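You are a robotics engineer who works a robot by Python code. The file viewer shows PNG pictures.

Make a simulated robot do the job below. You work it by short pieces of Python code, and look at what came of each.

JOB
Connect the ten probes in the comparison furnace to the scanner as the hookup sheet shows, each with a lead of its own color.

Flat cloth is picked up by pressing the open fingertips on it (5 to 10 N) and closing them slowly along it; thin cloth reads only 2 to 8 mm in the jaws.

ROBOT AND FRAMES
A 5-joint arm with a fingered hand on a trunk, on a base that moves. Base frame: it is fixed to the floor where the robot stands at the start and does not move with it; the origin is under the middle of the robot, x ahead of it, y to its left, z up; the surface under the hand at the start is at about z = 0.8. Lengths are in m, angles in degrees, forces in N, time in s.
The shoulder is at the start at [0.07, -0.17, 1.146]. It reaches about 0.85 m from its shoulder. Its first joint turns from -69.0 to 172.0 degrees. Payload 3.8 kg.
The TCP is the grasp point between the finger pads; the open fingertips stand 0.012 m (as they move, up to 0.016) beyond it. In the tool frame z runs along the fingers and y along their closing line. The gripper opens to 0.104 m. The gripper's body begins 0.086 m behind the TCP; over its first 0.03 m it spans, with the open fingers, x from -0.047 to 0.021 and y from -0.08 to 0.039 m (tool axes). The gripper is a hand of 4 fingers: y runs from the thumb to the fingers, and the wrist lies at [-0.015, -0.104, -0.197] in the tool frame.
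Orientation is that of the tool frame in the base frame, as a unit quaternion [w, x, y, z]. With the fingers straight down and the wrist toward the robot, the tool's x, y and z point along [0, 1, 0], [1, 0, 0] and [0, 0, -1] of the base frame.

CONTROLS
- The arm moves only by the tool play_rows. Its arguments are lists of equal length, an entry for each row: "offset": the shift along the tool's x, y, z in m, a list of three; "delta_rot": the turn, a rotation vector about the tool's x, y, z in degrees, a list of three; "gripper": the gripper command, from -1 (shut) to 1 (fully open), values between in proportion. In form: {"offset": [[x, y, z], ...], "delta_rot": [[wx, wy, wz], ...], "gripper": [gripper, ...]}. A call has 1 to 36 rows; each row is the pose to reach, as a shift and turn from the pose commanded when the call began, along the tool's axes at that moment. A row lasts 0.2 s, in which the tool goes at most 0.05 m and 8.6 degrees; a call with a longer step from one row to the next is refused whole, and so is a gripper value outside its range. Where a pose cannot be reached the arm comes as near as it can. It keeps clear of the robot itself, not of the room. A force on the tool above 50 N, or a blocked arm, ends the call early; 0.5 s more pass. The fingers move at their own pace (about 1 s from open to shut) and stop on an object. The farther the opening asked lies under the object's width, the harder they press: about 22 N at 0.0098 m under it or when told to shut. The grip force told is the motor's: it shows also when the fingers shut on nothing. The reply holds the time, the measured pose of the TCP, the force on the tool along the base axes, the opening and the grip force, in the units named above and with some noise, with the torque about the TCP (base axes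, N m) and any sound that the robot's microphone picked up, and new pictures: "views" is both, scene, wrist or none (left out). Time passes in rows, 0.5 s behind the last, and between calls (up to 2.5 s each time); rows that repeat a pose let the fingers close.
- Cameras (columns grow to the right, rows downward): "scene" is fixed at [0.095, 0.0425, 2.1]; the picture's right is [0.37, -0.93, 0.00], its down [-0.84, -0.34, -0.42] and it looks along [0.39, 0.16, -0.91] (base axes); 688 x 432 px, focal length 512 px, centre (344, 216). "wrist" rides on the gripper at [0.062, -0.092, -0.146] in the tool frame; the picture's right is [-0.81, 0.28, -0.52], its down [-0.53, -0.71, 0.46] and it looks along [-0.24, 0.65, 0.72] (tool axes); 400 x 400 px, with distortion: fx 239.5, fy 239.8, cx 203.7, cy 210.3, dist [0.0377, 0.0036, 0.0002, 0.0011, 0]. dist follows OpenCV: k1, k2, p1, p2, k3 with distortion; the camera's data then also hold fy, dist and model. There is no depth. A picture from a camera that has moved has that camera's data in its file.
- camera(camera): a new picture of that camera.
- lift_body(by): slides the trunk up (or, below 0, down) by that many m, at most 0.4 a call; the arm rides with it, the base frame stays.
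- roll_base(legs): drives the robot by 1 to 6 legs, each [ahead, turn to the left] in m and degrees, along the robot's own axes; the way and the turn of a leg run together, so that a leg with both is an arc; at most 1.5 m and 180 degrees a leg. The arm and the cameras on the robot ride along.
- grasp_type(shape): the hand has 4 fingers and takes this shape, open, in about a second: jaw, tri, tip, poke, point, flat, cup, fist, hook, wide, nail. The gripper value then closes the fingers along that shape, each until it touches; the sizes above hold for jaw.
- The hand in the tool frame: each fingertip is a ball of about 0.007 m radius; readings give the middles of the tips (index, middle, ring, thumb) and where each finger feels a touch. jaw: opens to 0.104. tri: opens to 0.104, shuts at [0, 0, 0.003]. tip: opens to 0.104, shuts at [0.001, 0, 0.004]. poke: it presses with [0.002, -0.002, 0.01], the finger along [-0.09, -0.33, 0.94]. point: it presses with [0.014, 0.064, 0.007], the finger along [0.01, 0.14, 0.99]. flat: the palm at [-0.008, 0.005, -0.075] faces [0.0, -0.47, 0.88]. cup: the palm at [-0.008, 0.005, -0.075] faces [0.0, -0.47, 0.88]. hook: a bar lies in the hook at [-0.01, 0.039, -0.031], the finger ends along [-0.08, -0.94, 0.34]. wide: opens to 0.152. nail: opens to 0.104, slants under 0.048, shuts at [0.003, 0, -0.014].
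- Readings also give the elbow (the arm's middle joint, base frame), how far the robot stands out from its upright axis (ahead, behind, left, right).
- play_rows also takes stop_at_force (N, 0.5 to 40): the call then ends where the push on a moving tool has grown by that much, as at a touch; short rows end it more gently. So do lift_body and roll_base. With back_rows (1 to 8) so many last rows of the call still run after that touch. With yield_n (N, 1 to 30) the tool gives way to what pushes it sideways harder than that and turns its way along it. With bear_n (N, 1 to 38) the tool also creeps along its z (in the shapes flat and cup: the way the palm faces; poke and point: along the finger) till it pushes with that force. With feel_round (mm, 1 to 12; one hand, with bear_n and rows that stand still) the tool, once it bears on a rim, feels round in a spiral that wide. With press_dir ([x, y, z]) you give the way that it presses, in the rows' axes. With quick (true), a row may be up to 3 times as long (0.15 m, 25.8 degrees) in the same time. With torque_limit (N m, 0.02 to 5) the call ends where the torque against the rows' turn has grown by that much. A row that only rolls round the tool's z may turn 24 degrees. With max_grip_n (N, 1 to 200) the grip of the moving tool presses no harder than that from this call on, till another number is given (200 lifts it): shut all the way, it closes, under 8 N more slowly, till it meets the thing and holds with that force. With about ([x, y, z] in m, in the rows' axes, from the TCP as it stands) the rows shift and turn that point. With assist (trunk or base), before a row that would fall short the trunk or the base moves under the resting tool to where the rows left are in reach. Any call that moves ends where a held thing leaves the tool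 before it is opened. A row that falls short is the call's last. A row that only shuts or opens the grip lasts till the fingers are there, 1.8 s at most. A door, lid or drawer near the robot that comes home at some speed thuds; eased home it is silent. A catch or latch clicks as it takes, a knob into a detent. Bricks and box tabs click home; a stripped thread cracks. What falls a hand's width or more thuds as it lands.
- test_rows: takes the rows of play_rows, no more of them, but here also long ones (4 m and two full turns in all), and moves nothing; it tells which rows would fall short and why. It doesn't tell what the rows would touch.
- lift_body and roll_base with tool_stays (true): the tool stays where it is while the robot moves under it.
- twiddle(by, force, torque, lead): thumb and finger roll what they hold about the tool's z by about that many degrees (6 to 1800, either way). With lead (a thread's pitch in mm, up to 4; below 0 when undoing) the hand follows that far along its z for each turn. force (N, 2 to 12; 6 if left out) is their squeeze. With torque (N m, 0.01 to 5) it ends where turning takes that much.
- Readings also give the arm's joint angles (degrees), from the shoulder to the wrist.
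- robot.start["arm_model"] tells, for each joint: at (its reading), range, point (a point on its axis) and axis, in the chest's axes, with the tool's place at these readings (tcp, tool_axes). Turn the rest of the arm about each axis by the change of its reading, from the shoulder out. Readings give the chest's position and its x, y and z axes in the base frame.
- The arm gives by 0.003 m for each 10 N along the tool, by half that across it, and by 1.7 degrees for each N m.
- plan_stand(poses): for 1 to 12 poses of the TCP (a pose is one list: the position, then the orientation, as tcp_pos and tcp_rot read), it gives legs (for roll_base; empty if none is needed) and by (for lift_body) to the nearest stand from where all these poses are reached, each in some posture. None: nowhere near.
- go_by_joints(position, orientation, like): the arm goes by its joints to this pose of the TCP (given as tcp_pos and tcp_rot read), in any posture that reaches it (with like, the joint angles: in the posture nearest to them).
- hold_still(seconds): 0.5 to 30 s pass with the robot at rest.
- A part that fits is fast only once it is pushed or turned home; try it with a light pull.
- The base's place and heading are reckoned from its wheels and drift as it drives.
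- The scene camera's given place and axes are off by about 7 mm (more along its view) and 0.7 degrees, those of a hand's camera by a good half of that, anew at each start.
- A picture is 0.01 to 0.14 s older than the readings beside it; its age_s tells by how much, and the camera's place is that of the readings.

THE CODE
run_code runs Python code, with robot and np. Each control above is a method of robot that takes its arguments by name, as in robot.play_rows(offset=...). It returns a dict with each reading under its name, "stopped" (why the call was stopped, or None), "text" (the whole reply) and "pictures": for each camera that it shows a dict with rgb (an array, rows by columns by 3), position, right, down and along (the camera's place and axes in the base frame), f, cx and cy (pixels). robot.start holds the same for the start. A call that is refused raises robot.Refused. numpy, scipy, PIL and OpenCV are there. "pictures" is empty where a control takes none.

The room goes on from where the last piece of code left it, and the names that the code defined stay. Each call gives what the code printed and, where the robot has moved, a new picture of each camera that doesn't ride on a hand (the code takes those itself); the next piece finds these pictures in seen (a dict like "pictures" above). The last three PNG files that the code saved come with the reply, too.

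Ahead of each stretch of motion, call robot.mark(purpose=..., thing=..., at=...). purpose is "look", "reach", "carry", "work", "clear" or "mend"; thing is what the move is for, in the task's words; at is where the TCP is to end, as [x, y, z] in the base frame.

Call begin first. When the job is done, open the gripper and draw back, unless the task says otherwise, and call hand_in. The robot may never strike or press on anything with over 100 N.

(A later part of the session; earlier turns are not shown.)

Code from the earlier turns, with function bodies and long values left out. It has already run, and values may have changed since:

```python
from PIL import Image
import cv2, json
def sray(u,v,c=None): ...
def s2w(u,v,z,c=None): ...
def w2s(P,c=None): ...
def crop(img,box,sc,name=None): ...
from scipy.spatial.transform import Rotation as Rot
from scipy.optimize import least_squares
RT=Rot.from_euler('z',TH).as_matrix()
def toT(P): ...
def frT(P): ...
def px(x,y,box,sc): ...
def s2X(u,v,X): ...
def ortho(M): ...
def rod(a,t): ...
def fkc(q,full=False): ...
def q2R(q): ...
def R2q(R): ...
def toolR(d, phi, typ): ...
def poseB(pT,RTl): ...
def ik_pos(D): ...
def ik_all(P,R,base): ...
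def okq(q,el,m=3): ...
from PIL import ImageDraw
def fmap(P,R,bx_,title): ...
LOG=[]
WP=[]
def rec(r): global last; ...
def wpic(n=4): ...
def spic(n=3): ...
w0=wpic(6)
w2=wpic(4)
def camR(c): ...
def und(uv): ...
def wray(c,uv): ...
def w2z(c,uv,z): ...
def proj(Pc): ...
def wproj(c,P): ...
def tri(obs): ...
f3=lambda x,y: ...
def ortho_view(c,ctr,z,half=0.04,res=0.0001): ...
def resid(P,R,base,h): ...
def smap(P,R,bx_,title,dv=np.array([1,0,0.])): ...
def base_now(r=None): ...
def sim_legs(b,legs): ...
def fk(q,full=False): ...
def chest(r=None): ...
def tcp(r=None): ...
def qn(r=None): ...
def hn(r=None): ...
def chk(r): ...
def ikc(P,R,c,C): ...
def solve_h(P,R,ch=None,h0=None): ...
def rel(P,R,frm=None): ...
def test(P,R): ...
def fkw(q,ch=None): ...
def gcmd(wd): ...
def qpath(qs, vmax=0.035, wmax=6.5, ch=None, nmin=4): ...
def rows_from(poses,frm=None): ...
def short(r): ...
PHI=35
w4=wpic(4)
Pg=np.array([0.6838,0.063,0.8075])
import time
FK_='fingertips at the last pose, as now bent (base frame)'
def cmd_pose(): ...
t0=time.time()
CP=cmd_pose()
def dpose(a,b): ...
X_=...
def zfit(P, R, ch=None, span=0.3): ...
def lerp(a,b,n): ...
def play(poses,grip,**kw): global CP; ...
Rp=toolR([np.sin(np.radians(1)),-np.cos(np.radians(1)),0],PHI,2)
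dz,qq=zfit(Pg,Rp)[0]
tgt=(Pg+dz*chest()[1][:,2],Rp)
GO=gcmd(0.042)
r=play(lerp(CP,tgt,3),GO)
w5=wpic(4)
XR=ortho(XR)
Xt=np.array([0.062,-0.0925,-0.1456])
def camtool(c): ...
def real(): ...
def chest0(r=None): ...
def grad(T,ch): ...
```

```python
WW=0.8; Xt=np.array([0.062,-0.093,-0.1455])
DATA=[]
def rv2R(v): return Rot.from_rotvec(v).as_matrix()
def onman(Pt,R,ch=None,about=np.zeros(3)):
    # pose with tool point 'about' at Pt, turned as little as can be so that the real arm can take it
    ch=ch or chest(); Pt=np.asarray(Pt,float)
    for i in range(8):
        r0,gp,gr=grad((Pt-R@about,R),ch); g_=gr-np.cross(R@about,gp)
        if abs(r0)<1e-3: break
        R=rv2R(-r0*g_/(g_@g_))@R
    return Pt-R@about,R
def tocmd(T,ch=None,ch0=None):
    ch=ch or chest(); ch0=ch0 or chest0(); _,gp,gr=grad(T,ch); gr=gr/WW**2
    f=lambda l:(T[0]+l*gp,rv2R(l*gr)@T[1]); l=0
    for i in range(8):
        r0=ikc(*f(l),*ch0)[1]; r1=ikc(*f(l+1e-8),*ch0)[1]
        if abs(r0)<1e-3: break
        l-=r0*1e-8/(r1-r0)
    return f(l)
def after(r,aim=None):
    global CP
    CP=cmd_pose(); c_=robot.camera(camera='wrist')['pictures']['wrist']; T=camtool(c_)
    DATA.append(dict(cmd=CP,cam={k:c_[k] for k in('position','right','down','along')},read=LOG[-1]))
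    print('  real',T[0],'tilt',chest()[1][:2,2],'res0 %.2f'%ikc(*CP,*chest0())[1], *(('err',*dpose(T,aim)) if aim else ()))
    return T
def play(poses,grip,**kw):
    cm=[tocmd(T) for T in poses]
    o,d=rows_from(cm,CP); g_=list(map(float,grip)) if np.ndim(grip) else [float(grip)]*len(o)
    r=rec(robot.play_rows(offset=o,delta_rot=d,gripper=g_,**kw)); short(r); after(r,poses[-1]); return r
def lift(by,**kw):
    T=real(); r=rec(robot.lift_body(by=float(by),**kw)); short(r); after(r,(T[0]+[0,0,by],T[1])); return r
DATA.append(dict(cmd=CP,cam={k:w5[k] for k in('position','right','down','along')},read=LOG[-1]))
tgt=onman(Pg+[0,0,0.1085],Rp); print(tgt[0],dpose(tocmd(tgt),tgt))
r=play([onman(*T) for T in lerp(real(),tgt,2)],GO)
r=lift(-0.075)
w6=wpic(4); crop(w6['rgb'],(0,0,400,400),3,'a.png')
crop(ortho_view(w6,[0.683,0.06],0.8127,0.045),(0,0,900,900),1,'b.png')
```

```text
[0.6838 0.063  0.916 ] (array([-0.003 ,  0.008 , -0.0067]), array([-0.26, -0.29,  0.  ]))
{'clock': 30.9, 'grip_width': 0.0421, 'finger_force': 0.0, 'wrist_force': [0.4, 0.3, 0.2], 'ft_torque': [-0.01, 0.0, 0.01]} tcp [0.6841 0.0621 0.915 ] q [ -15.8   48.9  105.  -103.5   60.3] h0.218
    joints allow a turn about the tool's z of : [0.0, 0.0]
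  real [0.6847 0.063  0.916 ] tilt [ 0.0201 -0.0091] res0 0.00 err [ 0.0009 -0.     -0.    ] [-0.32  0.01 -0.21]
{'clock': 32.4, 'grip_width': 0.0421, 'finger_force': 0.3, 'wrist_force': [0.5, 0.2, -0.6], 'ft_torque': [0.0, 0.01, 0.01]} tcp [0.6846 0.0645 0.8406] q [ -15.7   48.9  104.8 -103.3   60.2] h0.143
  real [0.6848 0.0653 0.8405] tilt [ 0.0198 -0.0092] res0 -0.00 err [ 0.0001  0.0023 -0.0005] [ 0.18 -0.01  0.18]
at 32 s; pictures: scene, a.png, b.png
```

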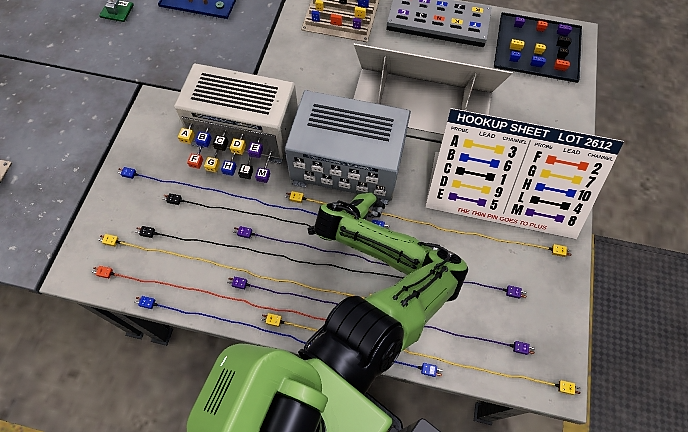

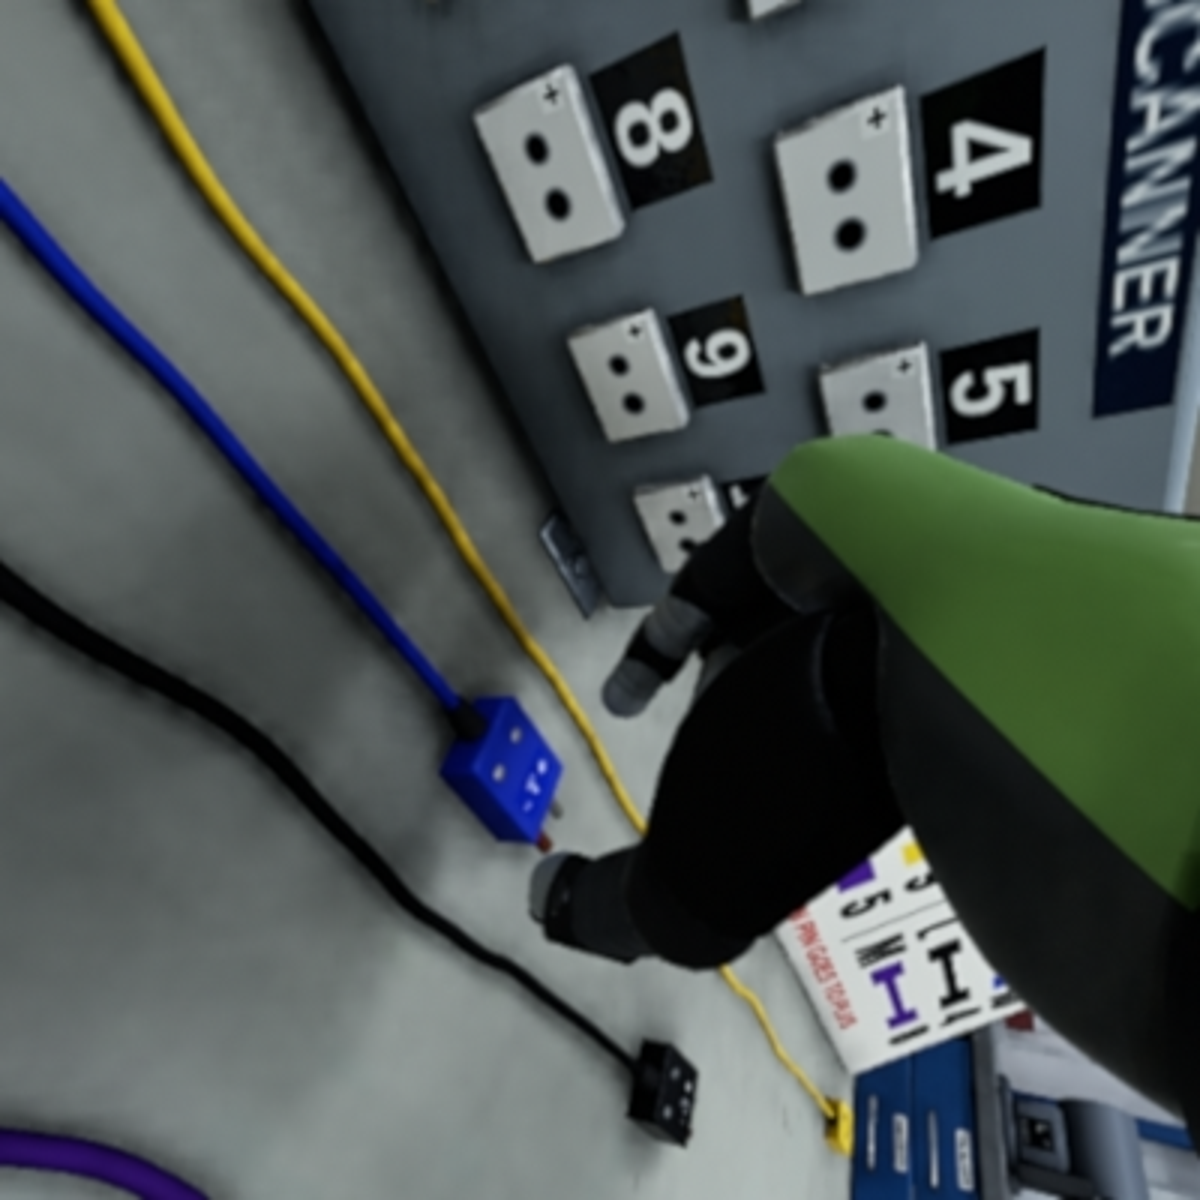

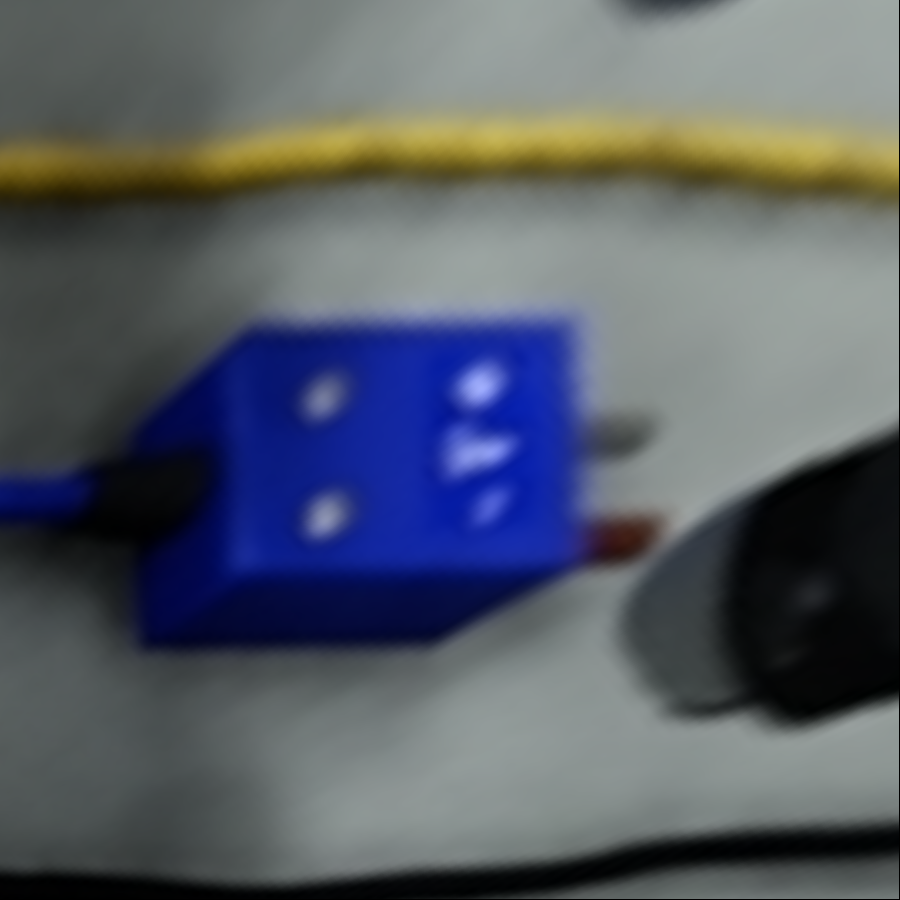

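```python
from scipy import ndimage as ndi
for L in LOG[-5:]: print(L['robot x, y, heading'],L['chest position'])
def gray(c): return np.asarray(c['rgb'],float).mean(2)
def blob(img,uv,rad=4,dark=True,it=3):
    u,v=uv
    for k in range(it):
        g_=np.arange(-rad,rad+.01,0.25); U,V=np.meshgrid(u+g_,v+g_)
        I=ndi.map_coordinates(img,[V,U],order=3,mode='nearest'); I=-I if dark else I
        rr=np.hypot(U-u,V-v); pk=I[rr<rad*.7].max(); bg=np.median(I[(rr>rad*.8)&(rr<=rad)])
        Wt=np.clip(I-(bg+.35*(pk-bg)),0,None)*(rr<=rad); lab,n=ndi.label(Wt>0)
        if n==0: return np.array([np.nan]*2)
        Wt=Wt*(lab==lab.flat[np.argmax(np.where(rr<rad*.7,I,-1e9))])
        u,v=(Wt*U).sum()/Wt.sum(),(Wt*V).sum()/Wt.sum()
    return np.array([u,v])
obs4={'8+':(293,213),'8-':(319,256),'4+':(514,241),'4-':(533,283),'9+':(395,380),'9-':(414,410),'5+':(588,409),'5-':(601,440),'10+':(472,504),'10-':(486,527),'3-':(435,60),'7-':(184,36),'sf':(320,682),'sn':(300,710)}
obs6={'8+':(537,148),'8-':(558,204),'4+':(842,175),'4-':(850,234),'9+':(619,364),'9-':(634,402),'5+':(875,401),'10+':(678,517),'sf':(516,735),'sn':(499,773)}
O={}
for k,v in obs4.items():
    sc=k[0]=='s'; rad=3.5 if sc or k[:2]=='10' else (8 if k in('3-','7-') else 5.5)
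    a=blob(gray(w4),f3(*v),rad,not sc); ob=[(w4,a)]
    if k in obs6:
        b=blob(gray(w6),f3(*obs6[k]),rad*(1 if sc else 1.25),not sc); ob.append((w6,b)); P,e=tri(ob)
        c5=blob(gray(w5),wproj(w5,P),rad,not sc); print(k,toT(P),e,(wproj(w5,P)-c5).round(2)); ob.append((w5,c5))
    O[k]=ob
```

```text
[0.0582, 0.0588, 74.4] [0.0895, 0.0518, 1.3656]
[0.0583, 0.0588, 74.4] [0.0897, 0.0503, 1.3657]
[0.0583, 0.0588, 74.4] [0.0895, 0.0504, 1.3658]
[0.0583, 0.0588, 74.4] [0.0897, 0.0507, 1.3657]
[0.0583, 0.0588, 74.4] [0.089, 0.0519, 1.2916]
8+ [0.7645 0.1814 0.8431] [array([-0.55, -1.17]), array([0.41, 1.55])] [ 1.63 -1.15]
8- [0.7648 0.1702 0.8431] [array([-0.44, -1.09]), array([0.31, 1.42])] [ 1.59 -1.16]
4+ [0.7644 0.1561 0.9039] [array([-0.29, -1.2 ]), array([0.03, 1.63])] [ 1.72 -1.22]
4- [0.7646 0.145  0.9038] [array([-0.22, -1.11]), array([0.  , 1.48])] [ 1.65 -1.17]
9+ [0.7656 0.1308 0.8427] [array([-0.17, -0.82]), array([0.08, 1.01])] [ 1.55 -1.01]
9- [0.766  0.1195 0.8425] [array([-0.12, -0.75]), array([0.05, 0.91])] [ 1.61 -0.96]
5+ [0.7653 0.1057 0.9037] [array([-0.06, -0.83]), array([-0.06,  1.05])] [ 1.55 -1.09]
10+ [0.7663 0.0802 0.8426] [array([-0.01, -0.57]), array([-0.03,  0.68])] [ 1.48 -0.89]
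sf [0.6909 0.0683 0.809 ] [array([ 0.12, -0.39]), array([-0.14,  0.48])] [ 1.91 -0.73]
sn [0.6789 0.068  0.8088] [array([ 0.12, -0.3 ]), array([-0.13,  0.38])] [ 1.94 -0.72]
at 32 s; pictures: none, as the robot has not moved
```

```python
print([w_['sd'] for w_ in WP])
def feats(c): return np.array([blob(gray(c),O[k][1][1],5.5,True) for k in('8+','4-','9+')]+[blob(gray(c),O['sf'][1][1],3.5,False)])
f0=feats(w6); PP=[tri(O[k][:2])[0] for k in('8+','4-','9+','sf')]
for i in range(4):
    r=rec(robot.hold_still(seconds=0.5)); c_=wpic(3)
    print(r['clock'],r['tcp_pos'],r['tcp_rot'],r['chest position'],r['chest axes'][2],'cam',c_['position'],c_['along'],c_['sd'].max().round(5))
    print('   img shift',(feats(c_)-f0).mean(0).round(2),'pred',(wproj(c_,np.array(PP))-wproj(w6,np.array(PP))).mean(0).round(2))
```

```text
[array([0., 0., 0.]), array([0., 0., 0.]), array([0.0001, 0.0001, 0.    ]), array([0.0001, 0.    , 0.0004]), array([0., 0., 0.]), array([0., 0., 0.]), array([0., 0., 0.])]
32.9 [0.6664, 0.1693, 0.8401] [0.229, 0.615, 0.729, -0.195] [0.0892, 0.0519, 1.2916] [0.0212, -0.006, 0.9998] cam [0.5522 0.2866 0.9239] [ 0.7387 -0.4959 -0.4564] 0.0
   img shift [ 0.69 -0.81] pred [ 0.65 -0.55]
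33.4 [0.6669, 0.1692, 0.8396] [0.229, 0.615, 0.729, -0.195] [0.0893, 0.0519, 1.2916] [0.0212, -0.006, 0.9998] cam [0.5522 0.285  0.9242] [ 0.7384 -0.4968 -0.456 ] 0.0
   img shift [ 0.84 -0.8 ] pred [-0.6  -3.01]
33.9 [0.6669, 0.1692, 0.8396] [0.229, 0.615, 0.729, -0.195] [0.0894, 0.0519, 1.2916] [0.0212, -0.0059, 0.9998] cam [0.5522 0.285  0.9242] [ 0.7384 -0.4967 -0.4561] 0.0
   img shift [ 0.87 -0.81] pred [-0.59 -3.  ]
34.4 [0.667, 0.1692, 0.8396] [0.229, 0.615, 0.729, -0.195] [0.0894, 0.0519, 1.2916] [0.0213, -0.0059, 0.9998] cam [0.5523 0.285  0.9242] [ 0.7384 -0.4967 -0.456 ] 0.0
   img shift [ 0.83 -0.76] pred [-0.64 -2.93]
at 34 s; pictures: scene
```

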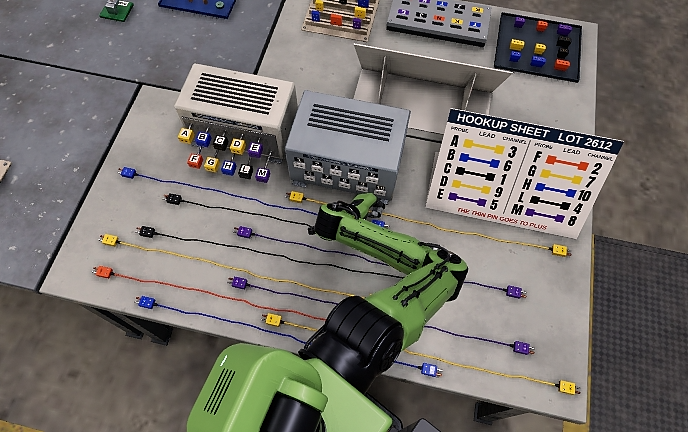

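```python
w7=WP[-1]
def tproj(Pt): return proj((np.asarray(Pt)-Xt)@XR)
def overlay(c,box,sc,pts=(),lines=(),circ=(),name=None,gain=1.0,gam=1.0):
    im=crop(255*np.clip(np.asarray(c['rgb'],float)*gain/255,0,1)**gam,box,sc); d=ImageDraw.Draw(im)
    f=lambda uv:((uv[0]-box[0]+.5)*sc,(uv[1]-box[1]+.5)*sc)
    for uv in pts:
        x,y=f(uv); d.line([x-4,y,x+4,y],fill=(255,0,255)); d.line([x,y-4,x,y+4],fill=(255,0,255))
    for ln in lines: d.line([f(u) for u in ln],fill=(0,255,0))
    for uv,r_ in circ:
        x,y=f(uv); d.ellipse([x-r_*sc,y-r_*sc,x+r_*sc,y+r_*sc],outline=(255,255,0))
    if name: im.save(name)
    return im
def tipc(c):
    ft=np.array(c['read']['fingertips'])[[0,3]]; return [(tproj(f_),0.007*239.5/(((f_-Xt)@XR)[2])) for f_ in ft]
overlay(w7,(140,190,260,330),9,circ=tipc(w7),pts=[c_[0] for c_ in tipc(w7)],name='a.png',gam=.6)
overlay(w2,(140,170,260,380),6,circ=tipc(w2),pts=[c_[0] for c_ in tipc(w2)],name='b.png',gam=.6)
def smodel(k,hs=0.0111,dz=0.06,off=0.025):
    n=int(k[:-1]); y=-(n-1)*.05 if n<=5 else -(n-6)*.05-off
    return np.array([0,y+(hs/2 if k[-1]=='+' else -hs/2),dz if n<=5 else 0])
views=[w4,w6,w5]
def cp0(c): return np.r_[toT(c['position'])-[0.7645,0.306,0.843],Rot.from_matrix(RT.T@camR(c)).as_rotvec()]
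def cproj(x,P): return proj((np.asarray(P)-x[:3])@rv2R(x[3:6]))
def f_(x):
    e=[]
    for k,ob in O.items():
        if k[0]=='s': P=x[21:24] if k=='sf' else x[24:27]
        else: P=smodel(k,*x[18:21])
        for c,uv in ob:
            i=[c is v for v in views].index(True); e+=list(cproj(x[6*i:6*i+6],P)-uv)
    return np.array(e)
x0=np.r_[cp0(w4),cp0(w6),cp0(w5),.0111,.06,.025,-.075,-.236,-.03,-.086,-.236,-.03]
S=least_squares(f_,x0,x_scale=1e-3); x=S.x; print(np.std(S.fun),x[18:])
for i,c in enumerate(views): print(x[6*i:6*i+3]-x0[6*i:6*i+3],Rot.from_matrix(rv2R(x[6*i+3:6*i+6])@rv2R(x0[6*i+3:6*i+6]).T).as_rotvec(degrees=True))
```

```text
0.03331544285781383 [ 0.0111  0.0601  0.025  -0.0756 -0.2293 -0.0319 -0.0874 -0.2294 -0.032 ]
[ 0.0015  0.0087 -0.0013] [-0.1857 -0.0205 -0.6792]
[ 0.002   0.0067 -0.0011] [-0.1453  0.0054 -0.8034]
[ 0.0024  0.0079 -0.0003] [-0.1982 -0.0504 -0.6727]
at 34 s; pictures: a.png, b.png
```

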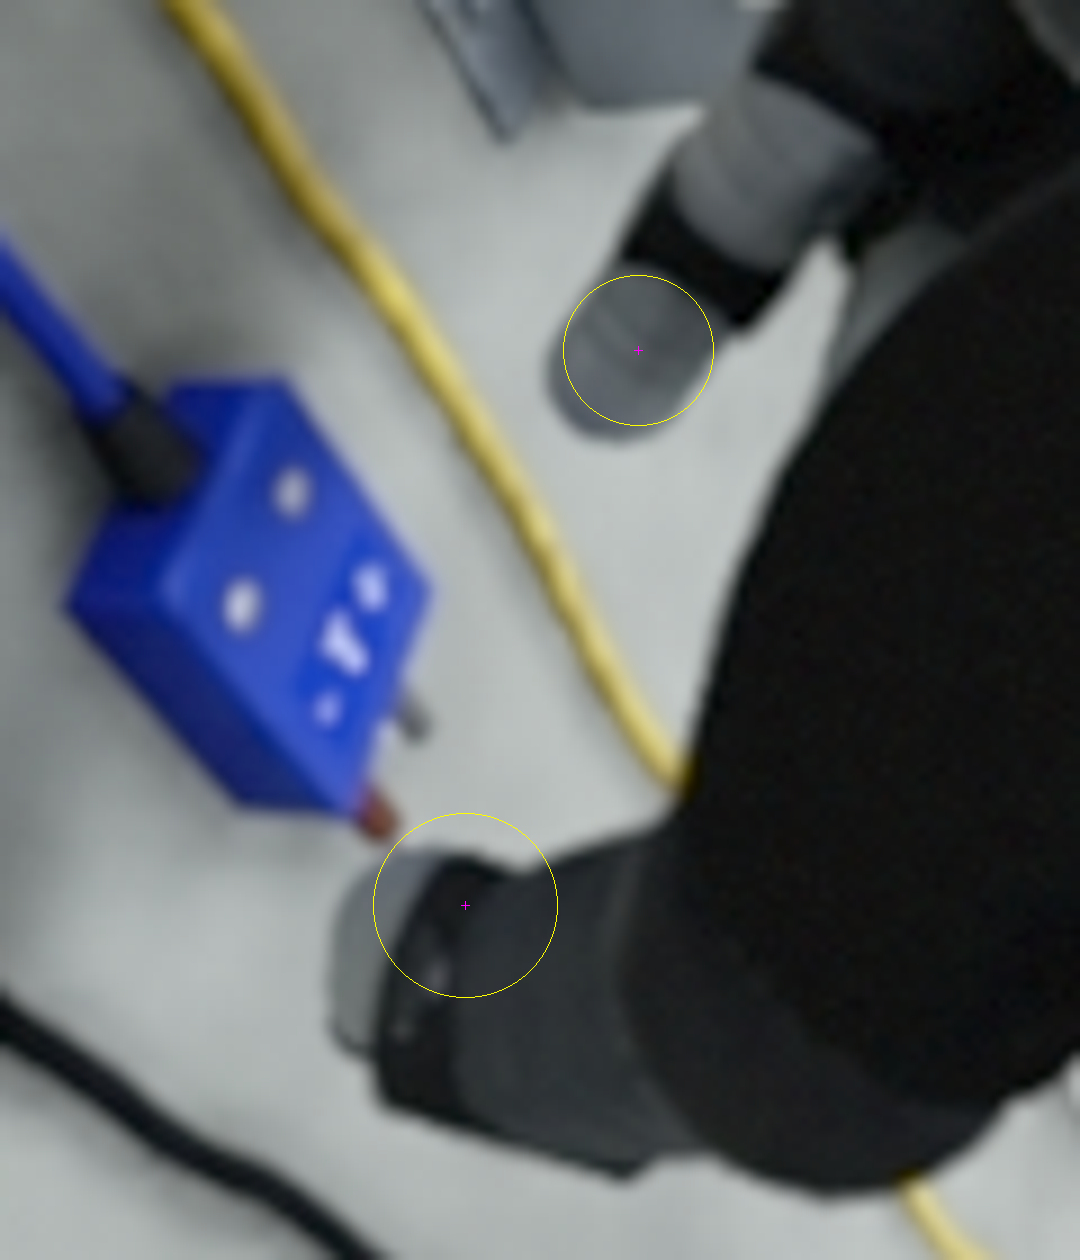

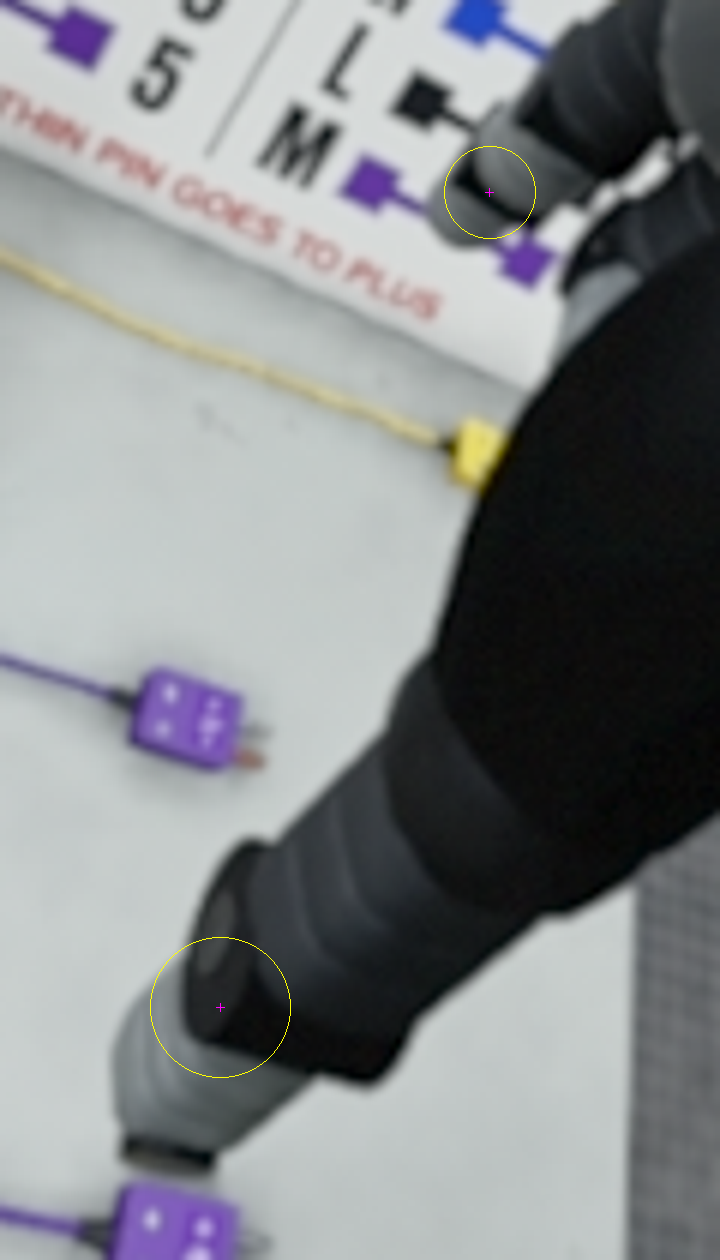

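```python
def meanT(Ts,w=None): return np.average([t[0] for t in Ts],axis=0,weights=w),Rot.from_matrix([t[1] for t in Ts]).mean(weights=w).as_matrix()
def chestS(r=None):
    # chest from wheel place, lean and trunk height (less noisy than its reading)
    r=r or last; c,C=chest(r); b=base_now(r); return np.array([b[0],b[1],0])+C[:,2]*(1.1495+hn(r))+CHO,C
CHO=np.zeros(3)
for L in LOG: print((chest(L)[0]-chestS(L)[0]).round(4),dpose(tcp(L),fkw(qn(L),chest(L))))
def est(c):
    r=c['read']; return meanT([camtool(c),tcp(r),fkw(qn(r),chest(r))])
print(camtool(w7)[0],tcp()[0],fkw(qn())[0])
ks=[k for k in O if k[0]!='s' and len(O[k])>1]
uv7=np.array([blob(gray(w7),O[k][1][1],5.5 if k[:2]!='10' else 4,True) for k in ks]); M_=np.array([smodel(k) for k in ks])
S7=least_squares(lambda x_:(cproj(x_,M_)-uv7).ravel(),x[6:12],x_scale=1e-3); print(np.std(S7.fun),S7.x)
Rcam=rv2R(S7.x[3:]); Rtool=Rcam@XR.T; Ptool=S7.x[:3]-Rtool@Xt
sm=(x[21:24]+x[24:27])/2; lat=x[21:24]-x[24:27]; yaw=np.degrees(np.arctan2(lat[1],lat[0])); print('yaw',yaw,'tool in panel',Ptool,dpose((Ptool,Rtool),(Ptool,toolR([0,-1,0],PHI,2))))
GP=np.array([0,0,0.0035])
print('pinch to aim',sm+[0,-0.007,-0.0055]-(Ptool+Rtool@GP))
```

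```text
[-0.0006 -0.0003  0.0009] (array([0.0001, 0.0003, 0.0001]), array([0.  , 0.09, 0.09]))
[-0.0008 -0.0012 -0.0007] (array([ 0.001 ,  0.0006, -0.0006]), array([-0.05, -0.12, -0.02]))
[-0.0006 -0.0012 -0.0006] (array([ 0.0012, -0.0003, -0.0003]), array([-0.04, -0.09, -0.02]))
[ 0.0027  0.0004 -0.0011] (array([0.0006, 0.0006, 0.0015]), array([-0.01, -0.17, -0.08]))
[ 0.0026  0.0004 -0.0016] (array([-0.0002,  0.0003,  0.0019]), array([ 0.03, -0.13, -0.07]))
[ 0.0023 -0.0004 -0.0015] (array([0.0005, 0.0003, 0.0009]), array([ 0.03, -0.07, -0.02]))
[ 0.0023 -0.0004 -0.0014] (array([0.0008, 0.0018, 0.0001]), array([-0.04,  0.08, -0.1 ]))
[ 0.0022 -0.0004 -0.0015] (array([-0.0005,  0.0003, -0.0001]), array([ 0.  , -0.02, -0.04]))
[ 0.0037  0.0003 -0.0006] (array([-0.0007,  0.001 , -0.0003]), array([ 0.04, -0.09, -0.07]))
[ 0.0036  0.0003 -0.0006] (array([-0.0008,  0.0015,  0.0001]), array([ 0.  , -0.01, -0.04]))
[ 0.0037  0.0002 -0.0006] (array([-0.0004,  0.0014, -0.0004]), array([ 0.  , -0.01, -0.04]))
[ 0.0037  0.0002 -0.0006] (array([-0.0005,  0.0014, -0.0004]), array([ 0.  , -0.02, -0.04]))
[ 0.0037  0.0002 -0.0006] (array([-0.0004,  0.0014, -0.0004]), array([ 0.  , -0.02, -0.04]))
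[0.6845 0.0633 0.8402] [0.6851 0.064  0.8396] [0.6855 0.0626 0.84  ]
0.03628301941862861 [-0.1727 -0.1014  0.0788  2.2048 -0.9789  1.3955]
yaw 0.6137311147834302 tool in panel [-0.0795 -0.2357 -0.0044] (array([0., 0., 0.]), array([-0.17, -0.02,  0.07]))
pinch to aim [-0.002   0.0014 -0.0302]
at 34 s; pictures: none, as the robot has not moved
```

```python
T=est(w7)
r=play([onman(T[0]+[-0.0015,0.0025,0],Rp)],GO)
r=lift(-0.034,stop_at_force=2.5); print(r['text'])
w8=wpic(4); print(est(w8)[0]); overlay(w8,(140,190,260,330),9,circ=tipc(w8),name='a.png',gam=.7)
```

```text
{'clock': 34.8, 'grip_width': 0.0421, 'finger_force': 0.2, 'wrist_force': [0.0, -0.1, -0.4], 'ft_torque': [0.01, 0.02, -0.01]} tcp [0.686  0.0667 0.8394] q [ -15.2   48.6  104.5 -103.3   59.8] h0.143
    joints allow a turn about the tool's z of : [0.0, 0.0]
  real [0.6837 0.0663 0.8384] tilt [ 0.0201 -0.0091] res0 -0.01 err [ 0.0001  0.0005 -0.0016] [-0.04  0.05 -0.09]
{'clock': 37.3, 'stopped': 'the force on the tool changed by as much as was asked; the commanded pose is now the measured one', 'grip_width': 0.0424, 'finger_force': 0.0, 'wrist_force': [0.4, 0.0, -0.7], 'ft_torque': [-0.03, -0.01, 0.02]} tcp [0.6841 0.0661 0.8126] q [ -15.3   48.7  104.9 -103.5   59.9] h0.117
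  real [0.6833 0.068  0.812 ] tilt [ 0.0201 -0.0092] res0 -0.11 err [-0.0003  0.0018  0.0077] [-0.14 -0.16  0.08]
clock: 37.3
tcp_pos: [0.6656, 0.1711, 0.8126]
tcp_rot: [0.227, 0.614, 0.731, -0.195]
wrist_force: [0.4, 0.0, -0.7]
ft_torque: [-0.03, -0.01, 0.02]
grip_width: 0.0424
finger_force: 0.0
shape: tip
fingertips: [[0.0002, 0.0273, 0.0041], [-0.0094, -0.0042, -0.0472], [-0.0247, -0.0062, -0.0555], [0.0, -0.0284, 0.0025]]
joint angles: [-15.3, 48.7, 0.0, 104.9, 0.0, -103.5, 59.9]
elbow: [0.4789, -0.0162, 1.036]
trunk travel left (down, up): [-0.715, 0.225]
robot x, y, heading: [0.0583, 0.0588, 74.4]
stands out: [0.379, 0.272, 0.31, 0.59]
chest position: [0.0889, 0.0522, 1.2618]
chest axes: [[0.2743, 0.9616, -0.0001], [-0.9614, 0.2743, 0.0221], [0.0212, -0.006, 0.9998]]
stopped: the force on the tool changed by as much as was asked; the commanded pose is now the measured one
[0.684  0.0669 0.8121]
at 37 s; pictures: scene, a.png
```

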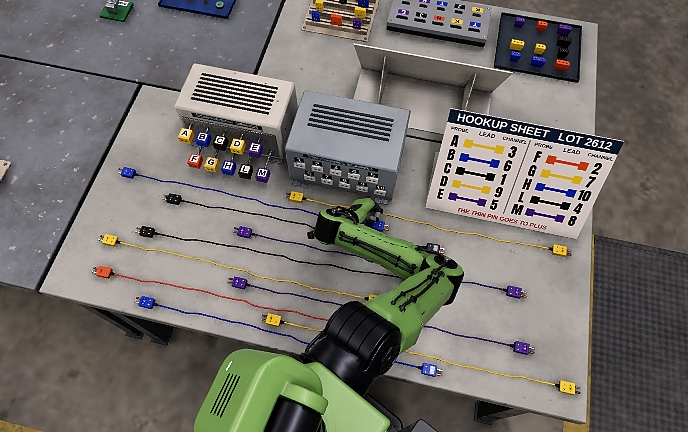

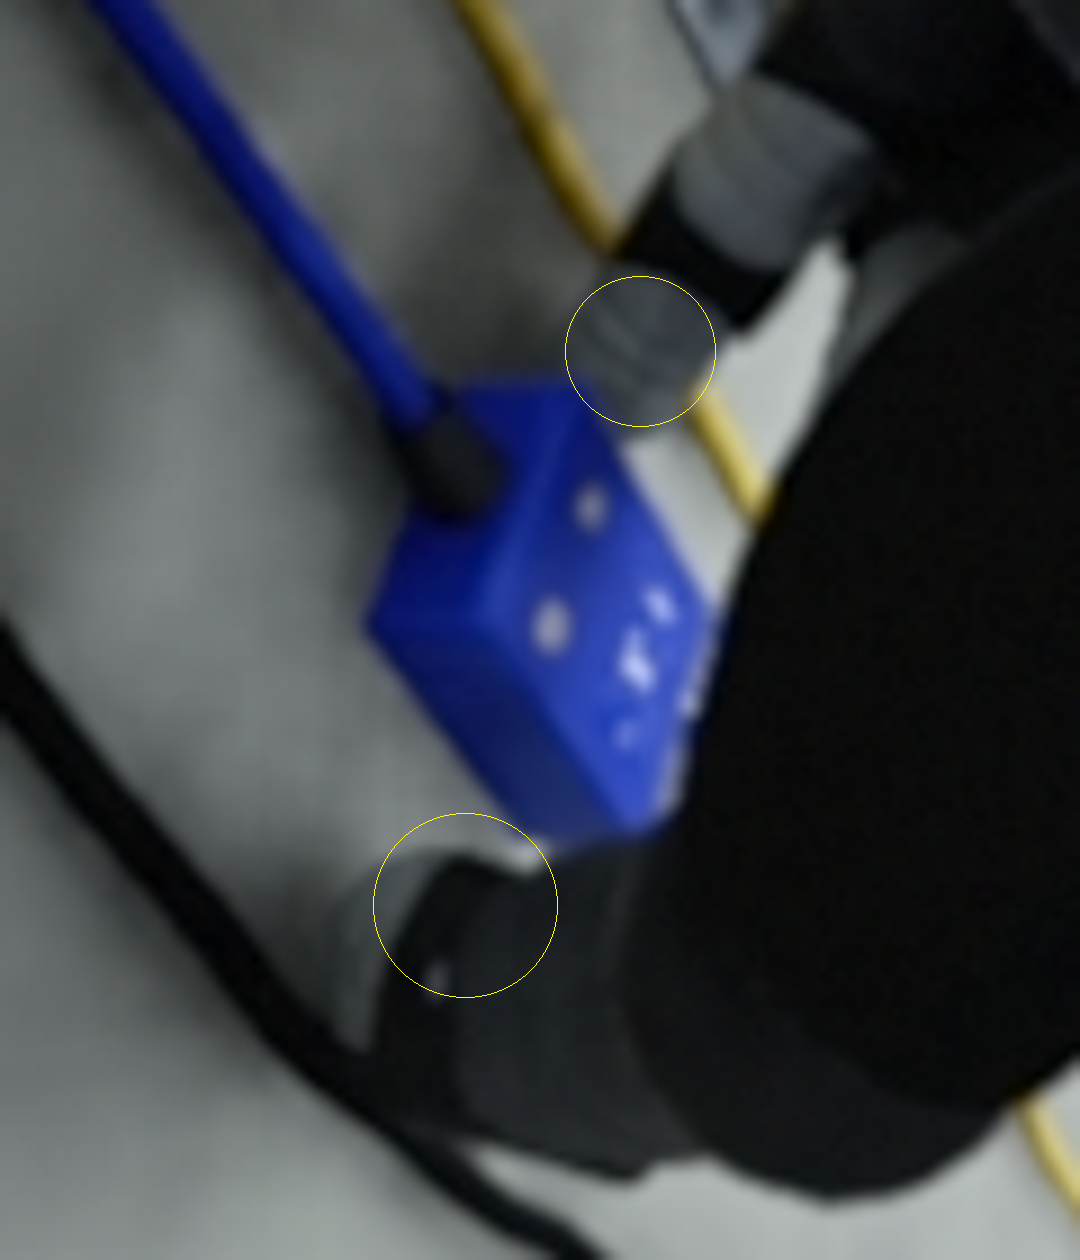

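```python
def grip(gs,**kw):
    gs=list(map(float,gs)); r=rec(robot.play_rows(offset=[[0,0,0]]*len(gs),delta_rot=[[0,0,0]]*len(gs),gripper=gs,**kw)); short(r); print(r['fingertips']); return r
r=grip([gcmd(0.028),-1])
w9=wpic(4); print(est(w9)[0]); overlay(w9,(140,190,260,330),9,circ=tipc(w9),name='a.png',gam=.7)
```

```text
{'clock': 38.4, 'grip_width': 0.0225, 'finger_force': 4.7, 'wrist_force': [0.3, 0.7, 2.2], 'mean force': [0.22, 0.05, 0.96], 'ft_torque': [-0.05, -0.02, -0.02]} tcp [0.684  0.0661 0.8127] q [ -15.3   48.7  104.8 -103.5   59.9] h0.117
    touch : [[0.0005, 0.0173, 0.0083], None, None, [-0.0003, -0.013, 0.0049]]
    joints allow a turn about the tool's z of : [0.0, 0.0]
[[0.0002, 0.0201, 0.004], [-0.0094, -0.0042, -0.0472], [-0.0247, -0.0062, -0.0555], [0.0005, -0.019, 0.0029]]
[0.684  0.0667 0.8121]
at 38 s; pictures: scene, a.png
```

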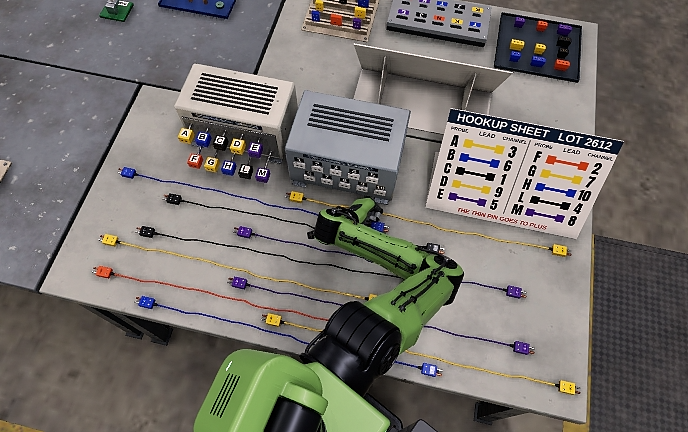

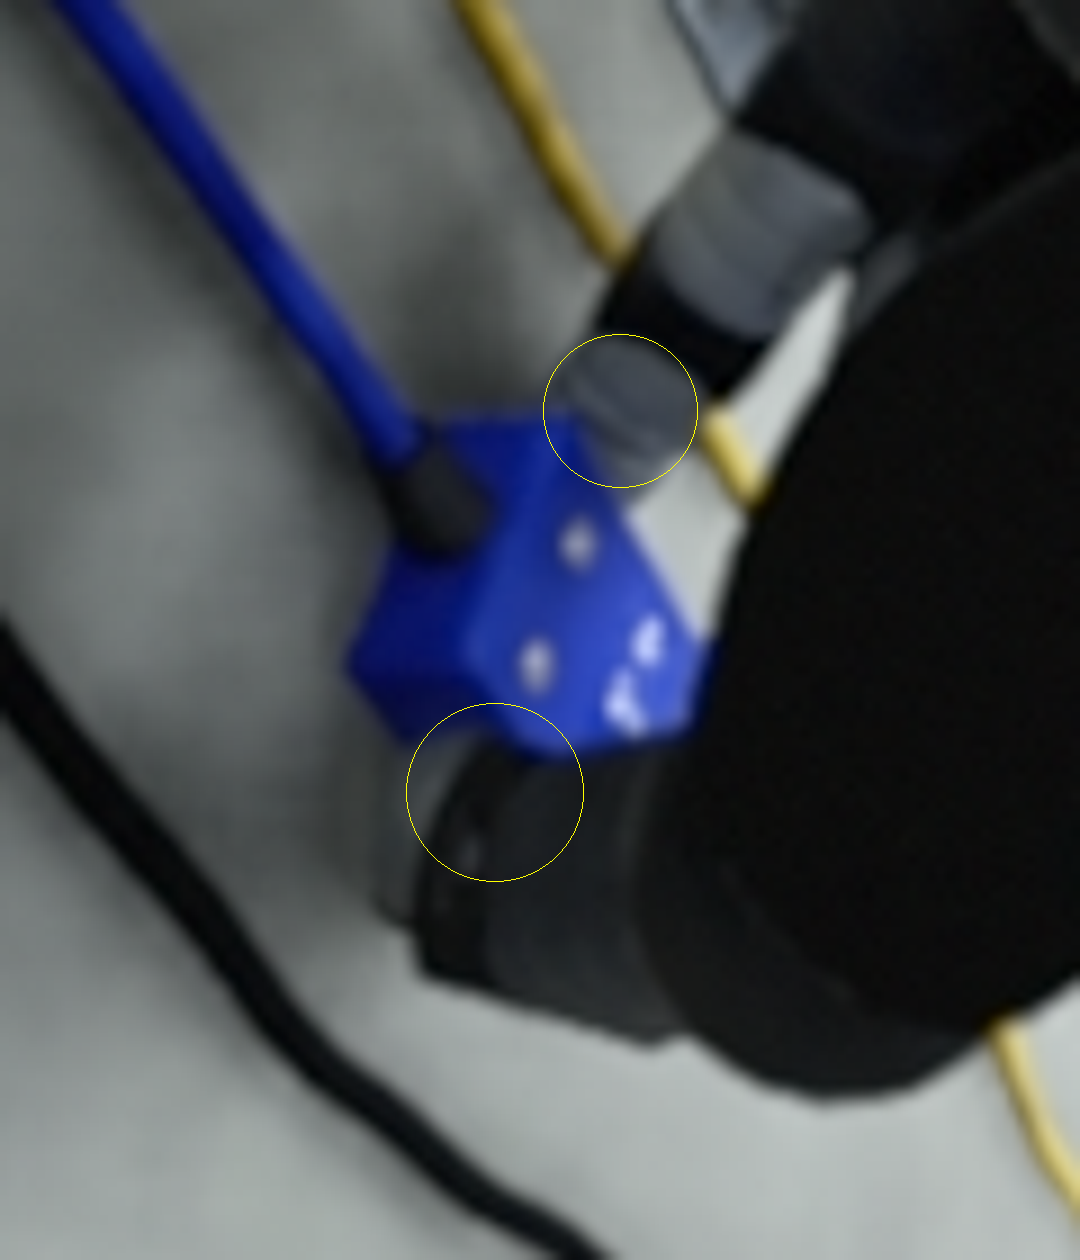

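```python
ALLK=[f'{n}{s_}' for n in range(1,11) for s_ in '+-']
def mul(A,B): return A[0]+A[1]@B[0],A[1]@B[1]
def inv(A): return -A[1].T@A[0],A[1].T
def camT(c): return mul(est(c),(Xt,XR))
def pj(T,P): return proj((np.asarray(P)-T[0])@T[1])
def pert(T,x): return T[0]+x[:3],rv2R(x[3:6])@T[1]
def find_holes(c,Tc,pts,nrm=np.array([-1,0,0.]),rh=0.0023,tol=2.5,minc=18):
    G=gray(c); out={}
    for k,P in pts.items():
        Pc=(P-Tc[0])@Tc[1]
        if Pc[2]<0.05: continue
        uv=proj(Pc); rad=max(3.2,1.75*rh*240/Pc[2])
        if min(uv)<rad+1 or max(uv)>398-rad: continue
        b=blob(G,uv,rad,True)
        if not np.all(np.isfinite(b)) or np.linalg.norm(b-uv)>tol: continue
        a=np.linspace(0,2*np.pi,16,endpoint=False); ring=P+0.0042*np.c_[0*a,np.cos(a),np.sin(a)]; ru=pj(Tc,ring)+b-uv
        I=ndi.map_coordinates(G,[ru[:,1],ru[:,0]],order=1); c0=ndi.map_coordinates(G,[[b[1]],[b[0]]],order=1)[0]
        if I.min()-c0>minc and I.min()-c0>0.55*(np.median(I)-c0): out[k]=b
    return out
SP={k:smodel(k) for k in ALLK}
def pnp(T0,pts,obs,sp=0.003,sr=0.01,spx=0.06):
    M_=np.array([pts[k] for k in obs]); U=np.array(list(obs.values()))
    f=lambda x_:np.r_[(pj(pert(T0,x_),M_)-U).ravel()/spx,x_[:3]/sp,x_[3:]/sr]
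    S=least_squares(f,np.zeros(6),x_scale=1e-3,loss='soft_l1',f_scale=2); T=pert(T0,S.x)
    return T,np.abs(pj(T,M_)-U).max(1),np.linalg.inv(S.jac.T@S.jac)
PAN=mul(camT(w7),inv((S7.x[:3],rv2R(S7.x[3:]))))
print(PAN[0],Rot.from_matrix(PAN[1]).as_rotvec(degrees=True))
def loc_scanner(c,PAN0,show=True):
    T0=mul(inv(PAN0),camT(c)); ob=find_holes(c,T0,SP,tol=4); T,e,_=pnp(T0,SP,ob); ob=find_holes(c,T,SP,tol=1); T,e,cov=pnp(T0,SP,ob)
    Pn=mul(camT(c),inv(T)); c['Tpan']=T; c['holes']=ob
    if show: print('holes',list(ob),'max err %.2f'%e.max(),'panel',Pn[0],Rot.from_matrix(Pn[1]).as_rotvec(degrees=True).round(2))
    return Pn
for c in (w4,w5,w6,w7,w8,w9): loc_scanner(c,PAN)
# plug features on the top face, seen from the earlier views
def top_view(c,T,z,ctr,half=0.03,res=0.0001,yaw=0):
    n=int(2*half/res); g=(np.arange(n)-n/2+.5)*res; X,Y=np.meshgrid(-g,-g,indexing='ij'); Rz=Rot.from_euler('z',yaw,degrees=True).as_matrix()
    P=np.stack([X,Y,0*X],-1)@Rz.T+[ctr[0],ctr[1],z]; uv=pj(T,P).astype(np.float32)
    return cv2.remap(np.asarray(c['rgb'],np.float32),uv[...,0],uv[...,1],cv2.INTER_CUBIC)
big=Image.new('RGB',(1800,1200))
for i,c in enumerate((w4,w5,w6,w7,w8,w9)): big.paste(crop(top_view(c,c['Tpan'],-0.032,(-0.0815,-0.2374)),(0,0,600,600),1),((i%3)*600,(i//3)*600))
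big.save('a.png')
Ri=toolR([1,0,0],PHI,2); s10=PAN[0]+PAN[1]@((SP['10+']+SP['10-'])/2); print(s10)
for dx in (0.045,0.034,0.019): print(dx,solve_h(s10+[-dx,0,0.004],Ri))
```

```text
[0.7616 0.3    0.8448] [0.1693 0.1837 0.7294]
holes ['3-', '4+', '4-', '5+', '5-', '7-', '8+', '8-', '9+', '9-', '10+', '10-'] max err 0.08 panel [0.7613 0.2996 0.8446] [0.16 0.14 0.71]
holes ['3-', '4+', '4-', '5+', '5-', '7-', '8+', '8-', '9+', '9-', '10+', '10-'] max err 0.08 panel [0.7611 0.3004 0.844 ] [0.15 0.17 0.64]
holes ['4+', '4-', '5+', '8+', '8-', '9+', '9-', '10+'] max err 0.06 panel [0.7612 0.3009 0.8449] [0.18 0.17 0.75]
holes ['4+', '4-', '5+', '8+', '8-', '9+', '9-', '10+'] max err 0.06 panel [0.7616 0.3    0.8448] [0.17 0.19 0.73]
holes ['4+', '4-', '5+', '5-', '8+', '8-', '9+', '9-'] max err 0.09 panel [0.7611 0.3005 0.8452] [0.17 0.16 0.81]
holes ['4+', '4-', '5+', '5-', '8+', '8-', '9+', '9-'] max err 0.09 panel [0.7613 0.3004 0.8451] [0.17 0.19 0.79]
[0.7645 0.0751 0.8441]
0.045 [(np.float64(0.292), array([-32.3,  48.7,  73.2,   3.2,   5.8]))]
0.034 [(np.float64(0.28), array([-33.1,  51.2,  73.9,   3. ,   8.4]))]
0.019 [(np.float64(0.264), array([-34.1,  54.5,  74.4,   3.1,  11.8]))]
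at 38 s; pictures: a.png
```

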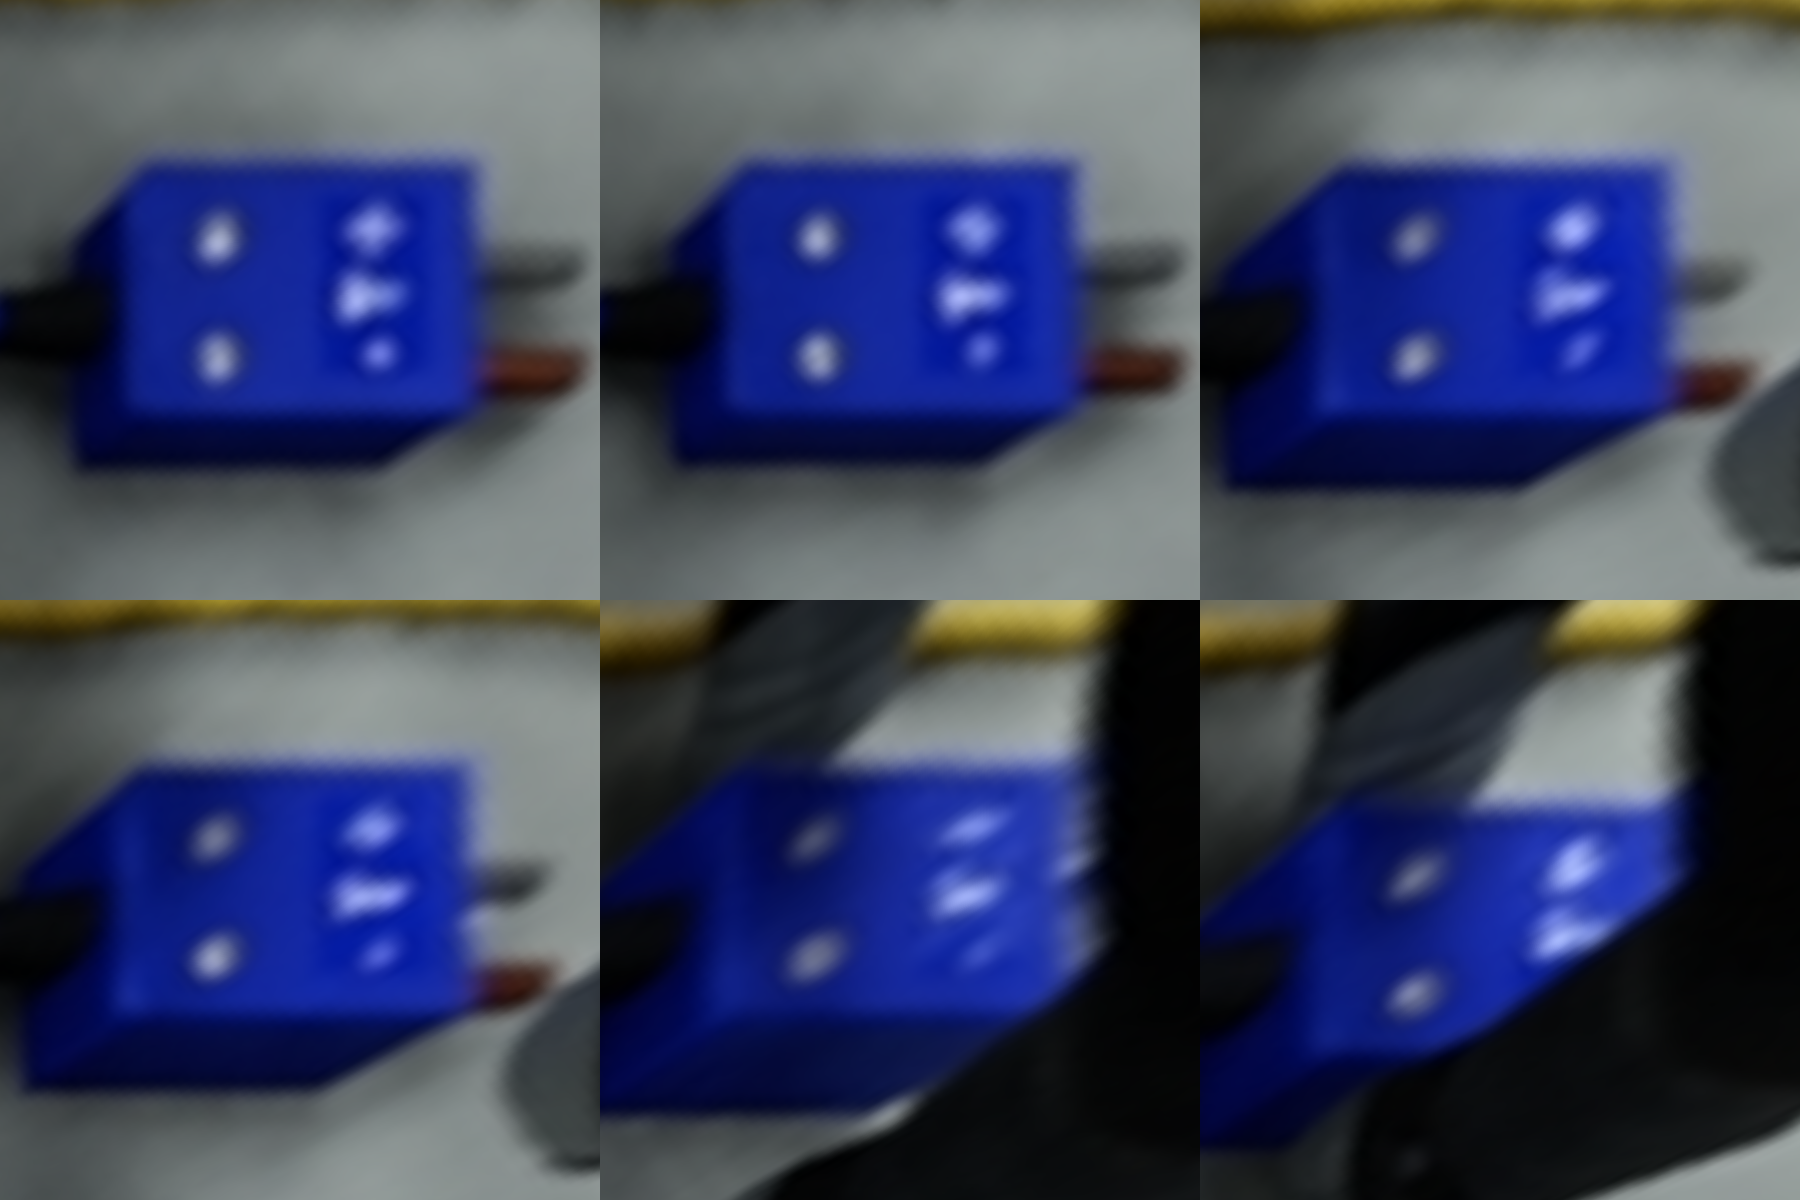

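```python
robot.mark(purpose='carry',thing='blue lead plug to scanner channel 10',at=list(map(float,frT(s10+[-0.019,0,0.004]))))
r=lift(0.158)
w10=wpic(4)
big=Image.new('RGB',(1800,1100)); big.paste(overlay(w9,(160,210,235,300),12,gam=.7),(0,0)); big.paste(overlay(w10,(160,210,235,300),12,gam=.7),(900,0)); big.save('a.png')
crop(w10['rgb'],(0,0,400,400),3,'b.png')
for c in (w9,w10): print([blob(gray(c),uv,3.5,False).round(2) for uv in ((203.6,250),(199.2,263.3),(211.8,260.5))])
```

```text
{'clock': 40.7, 'grip_width': 0.0241, 'finger_force': 10.0, 'wrist_force': [0.9, 0.7, -0.3], 'ft_torque': [0.0, 0.05, 0.01]} tcp [0.6844 0.0645 0.9691] q [ -15.4   48.6  105.2 -103.8   60. ] h0.275
    touch : [[0.0007, 0.0135, 0.0027], None, None, [-0.0003, -0.0126, 0.0024]]
  real [0.6838 0.0647 0.9702] tilt [ 0.0203 -0.0092] res0 -0.06 err [ 0.0005 -0.0034 -0.    ] [ 0.03  0.22 -0.11]
[array([203.84, 250.04]), array([199.13, 263.11]), array([211.52, 260.91])]
[array([203.04, 249.54]), array([198.65, 263.67]), array([211.19, 260.78])]
at 41 s; pictures: scene, a.png, b.png
```

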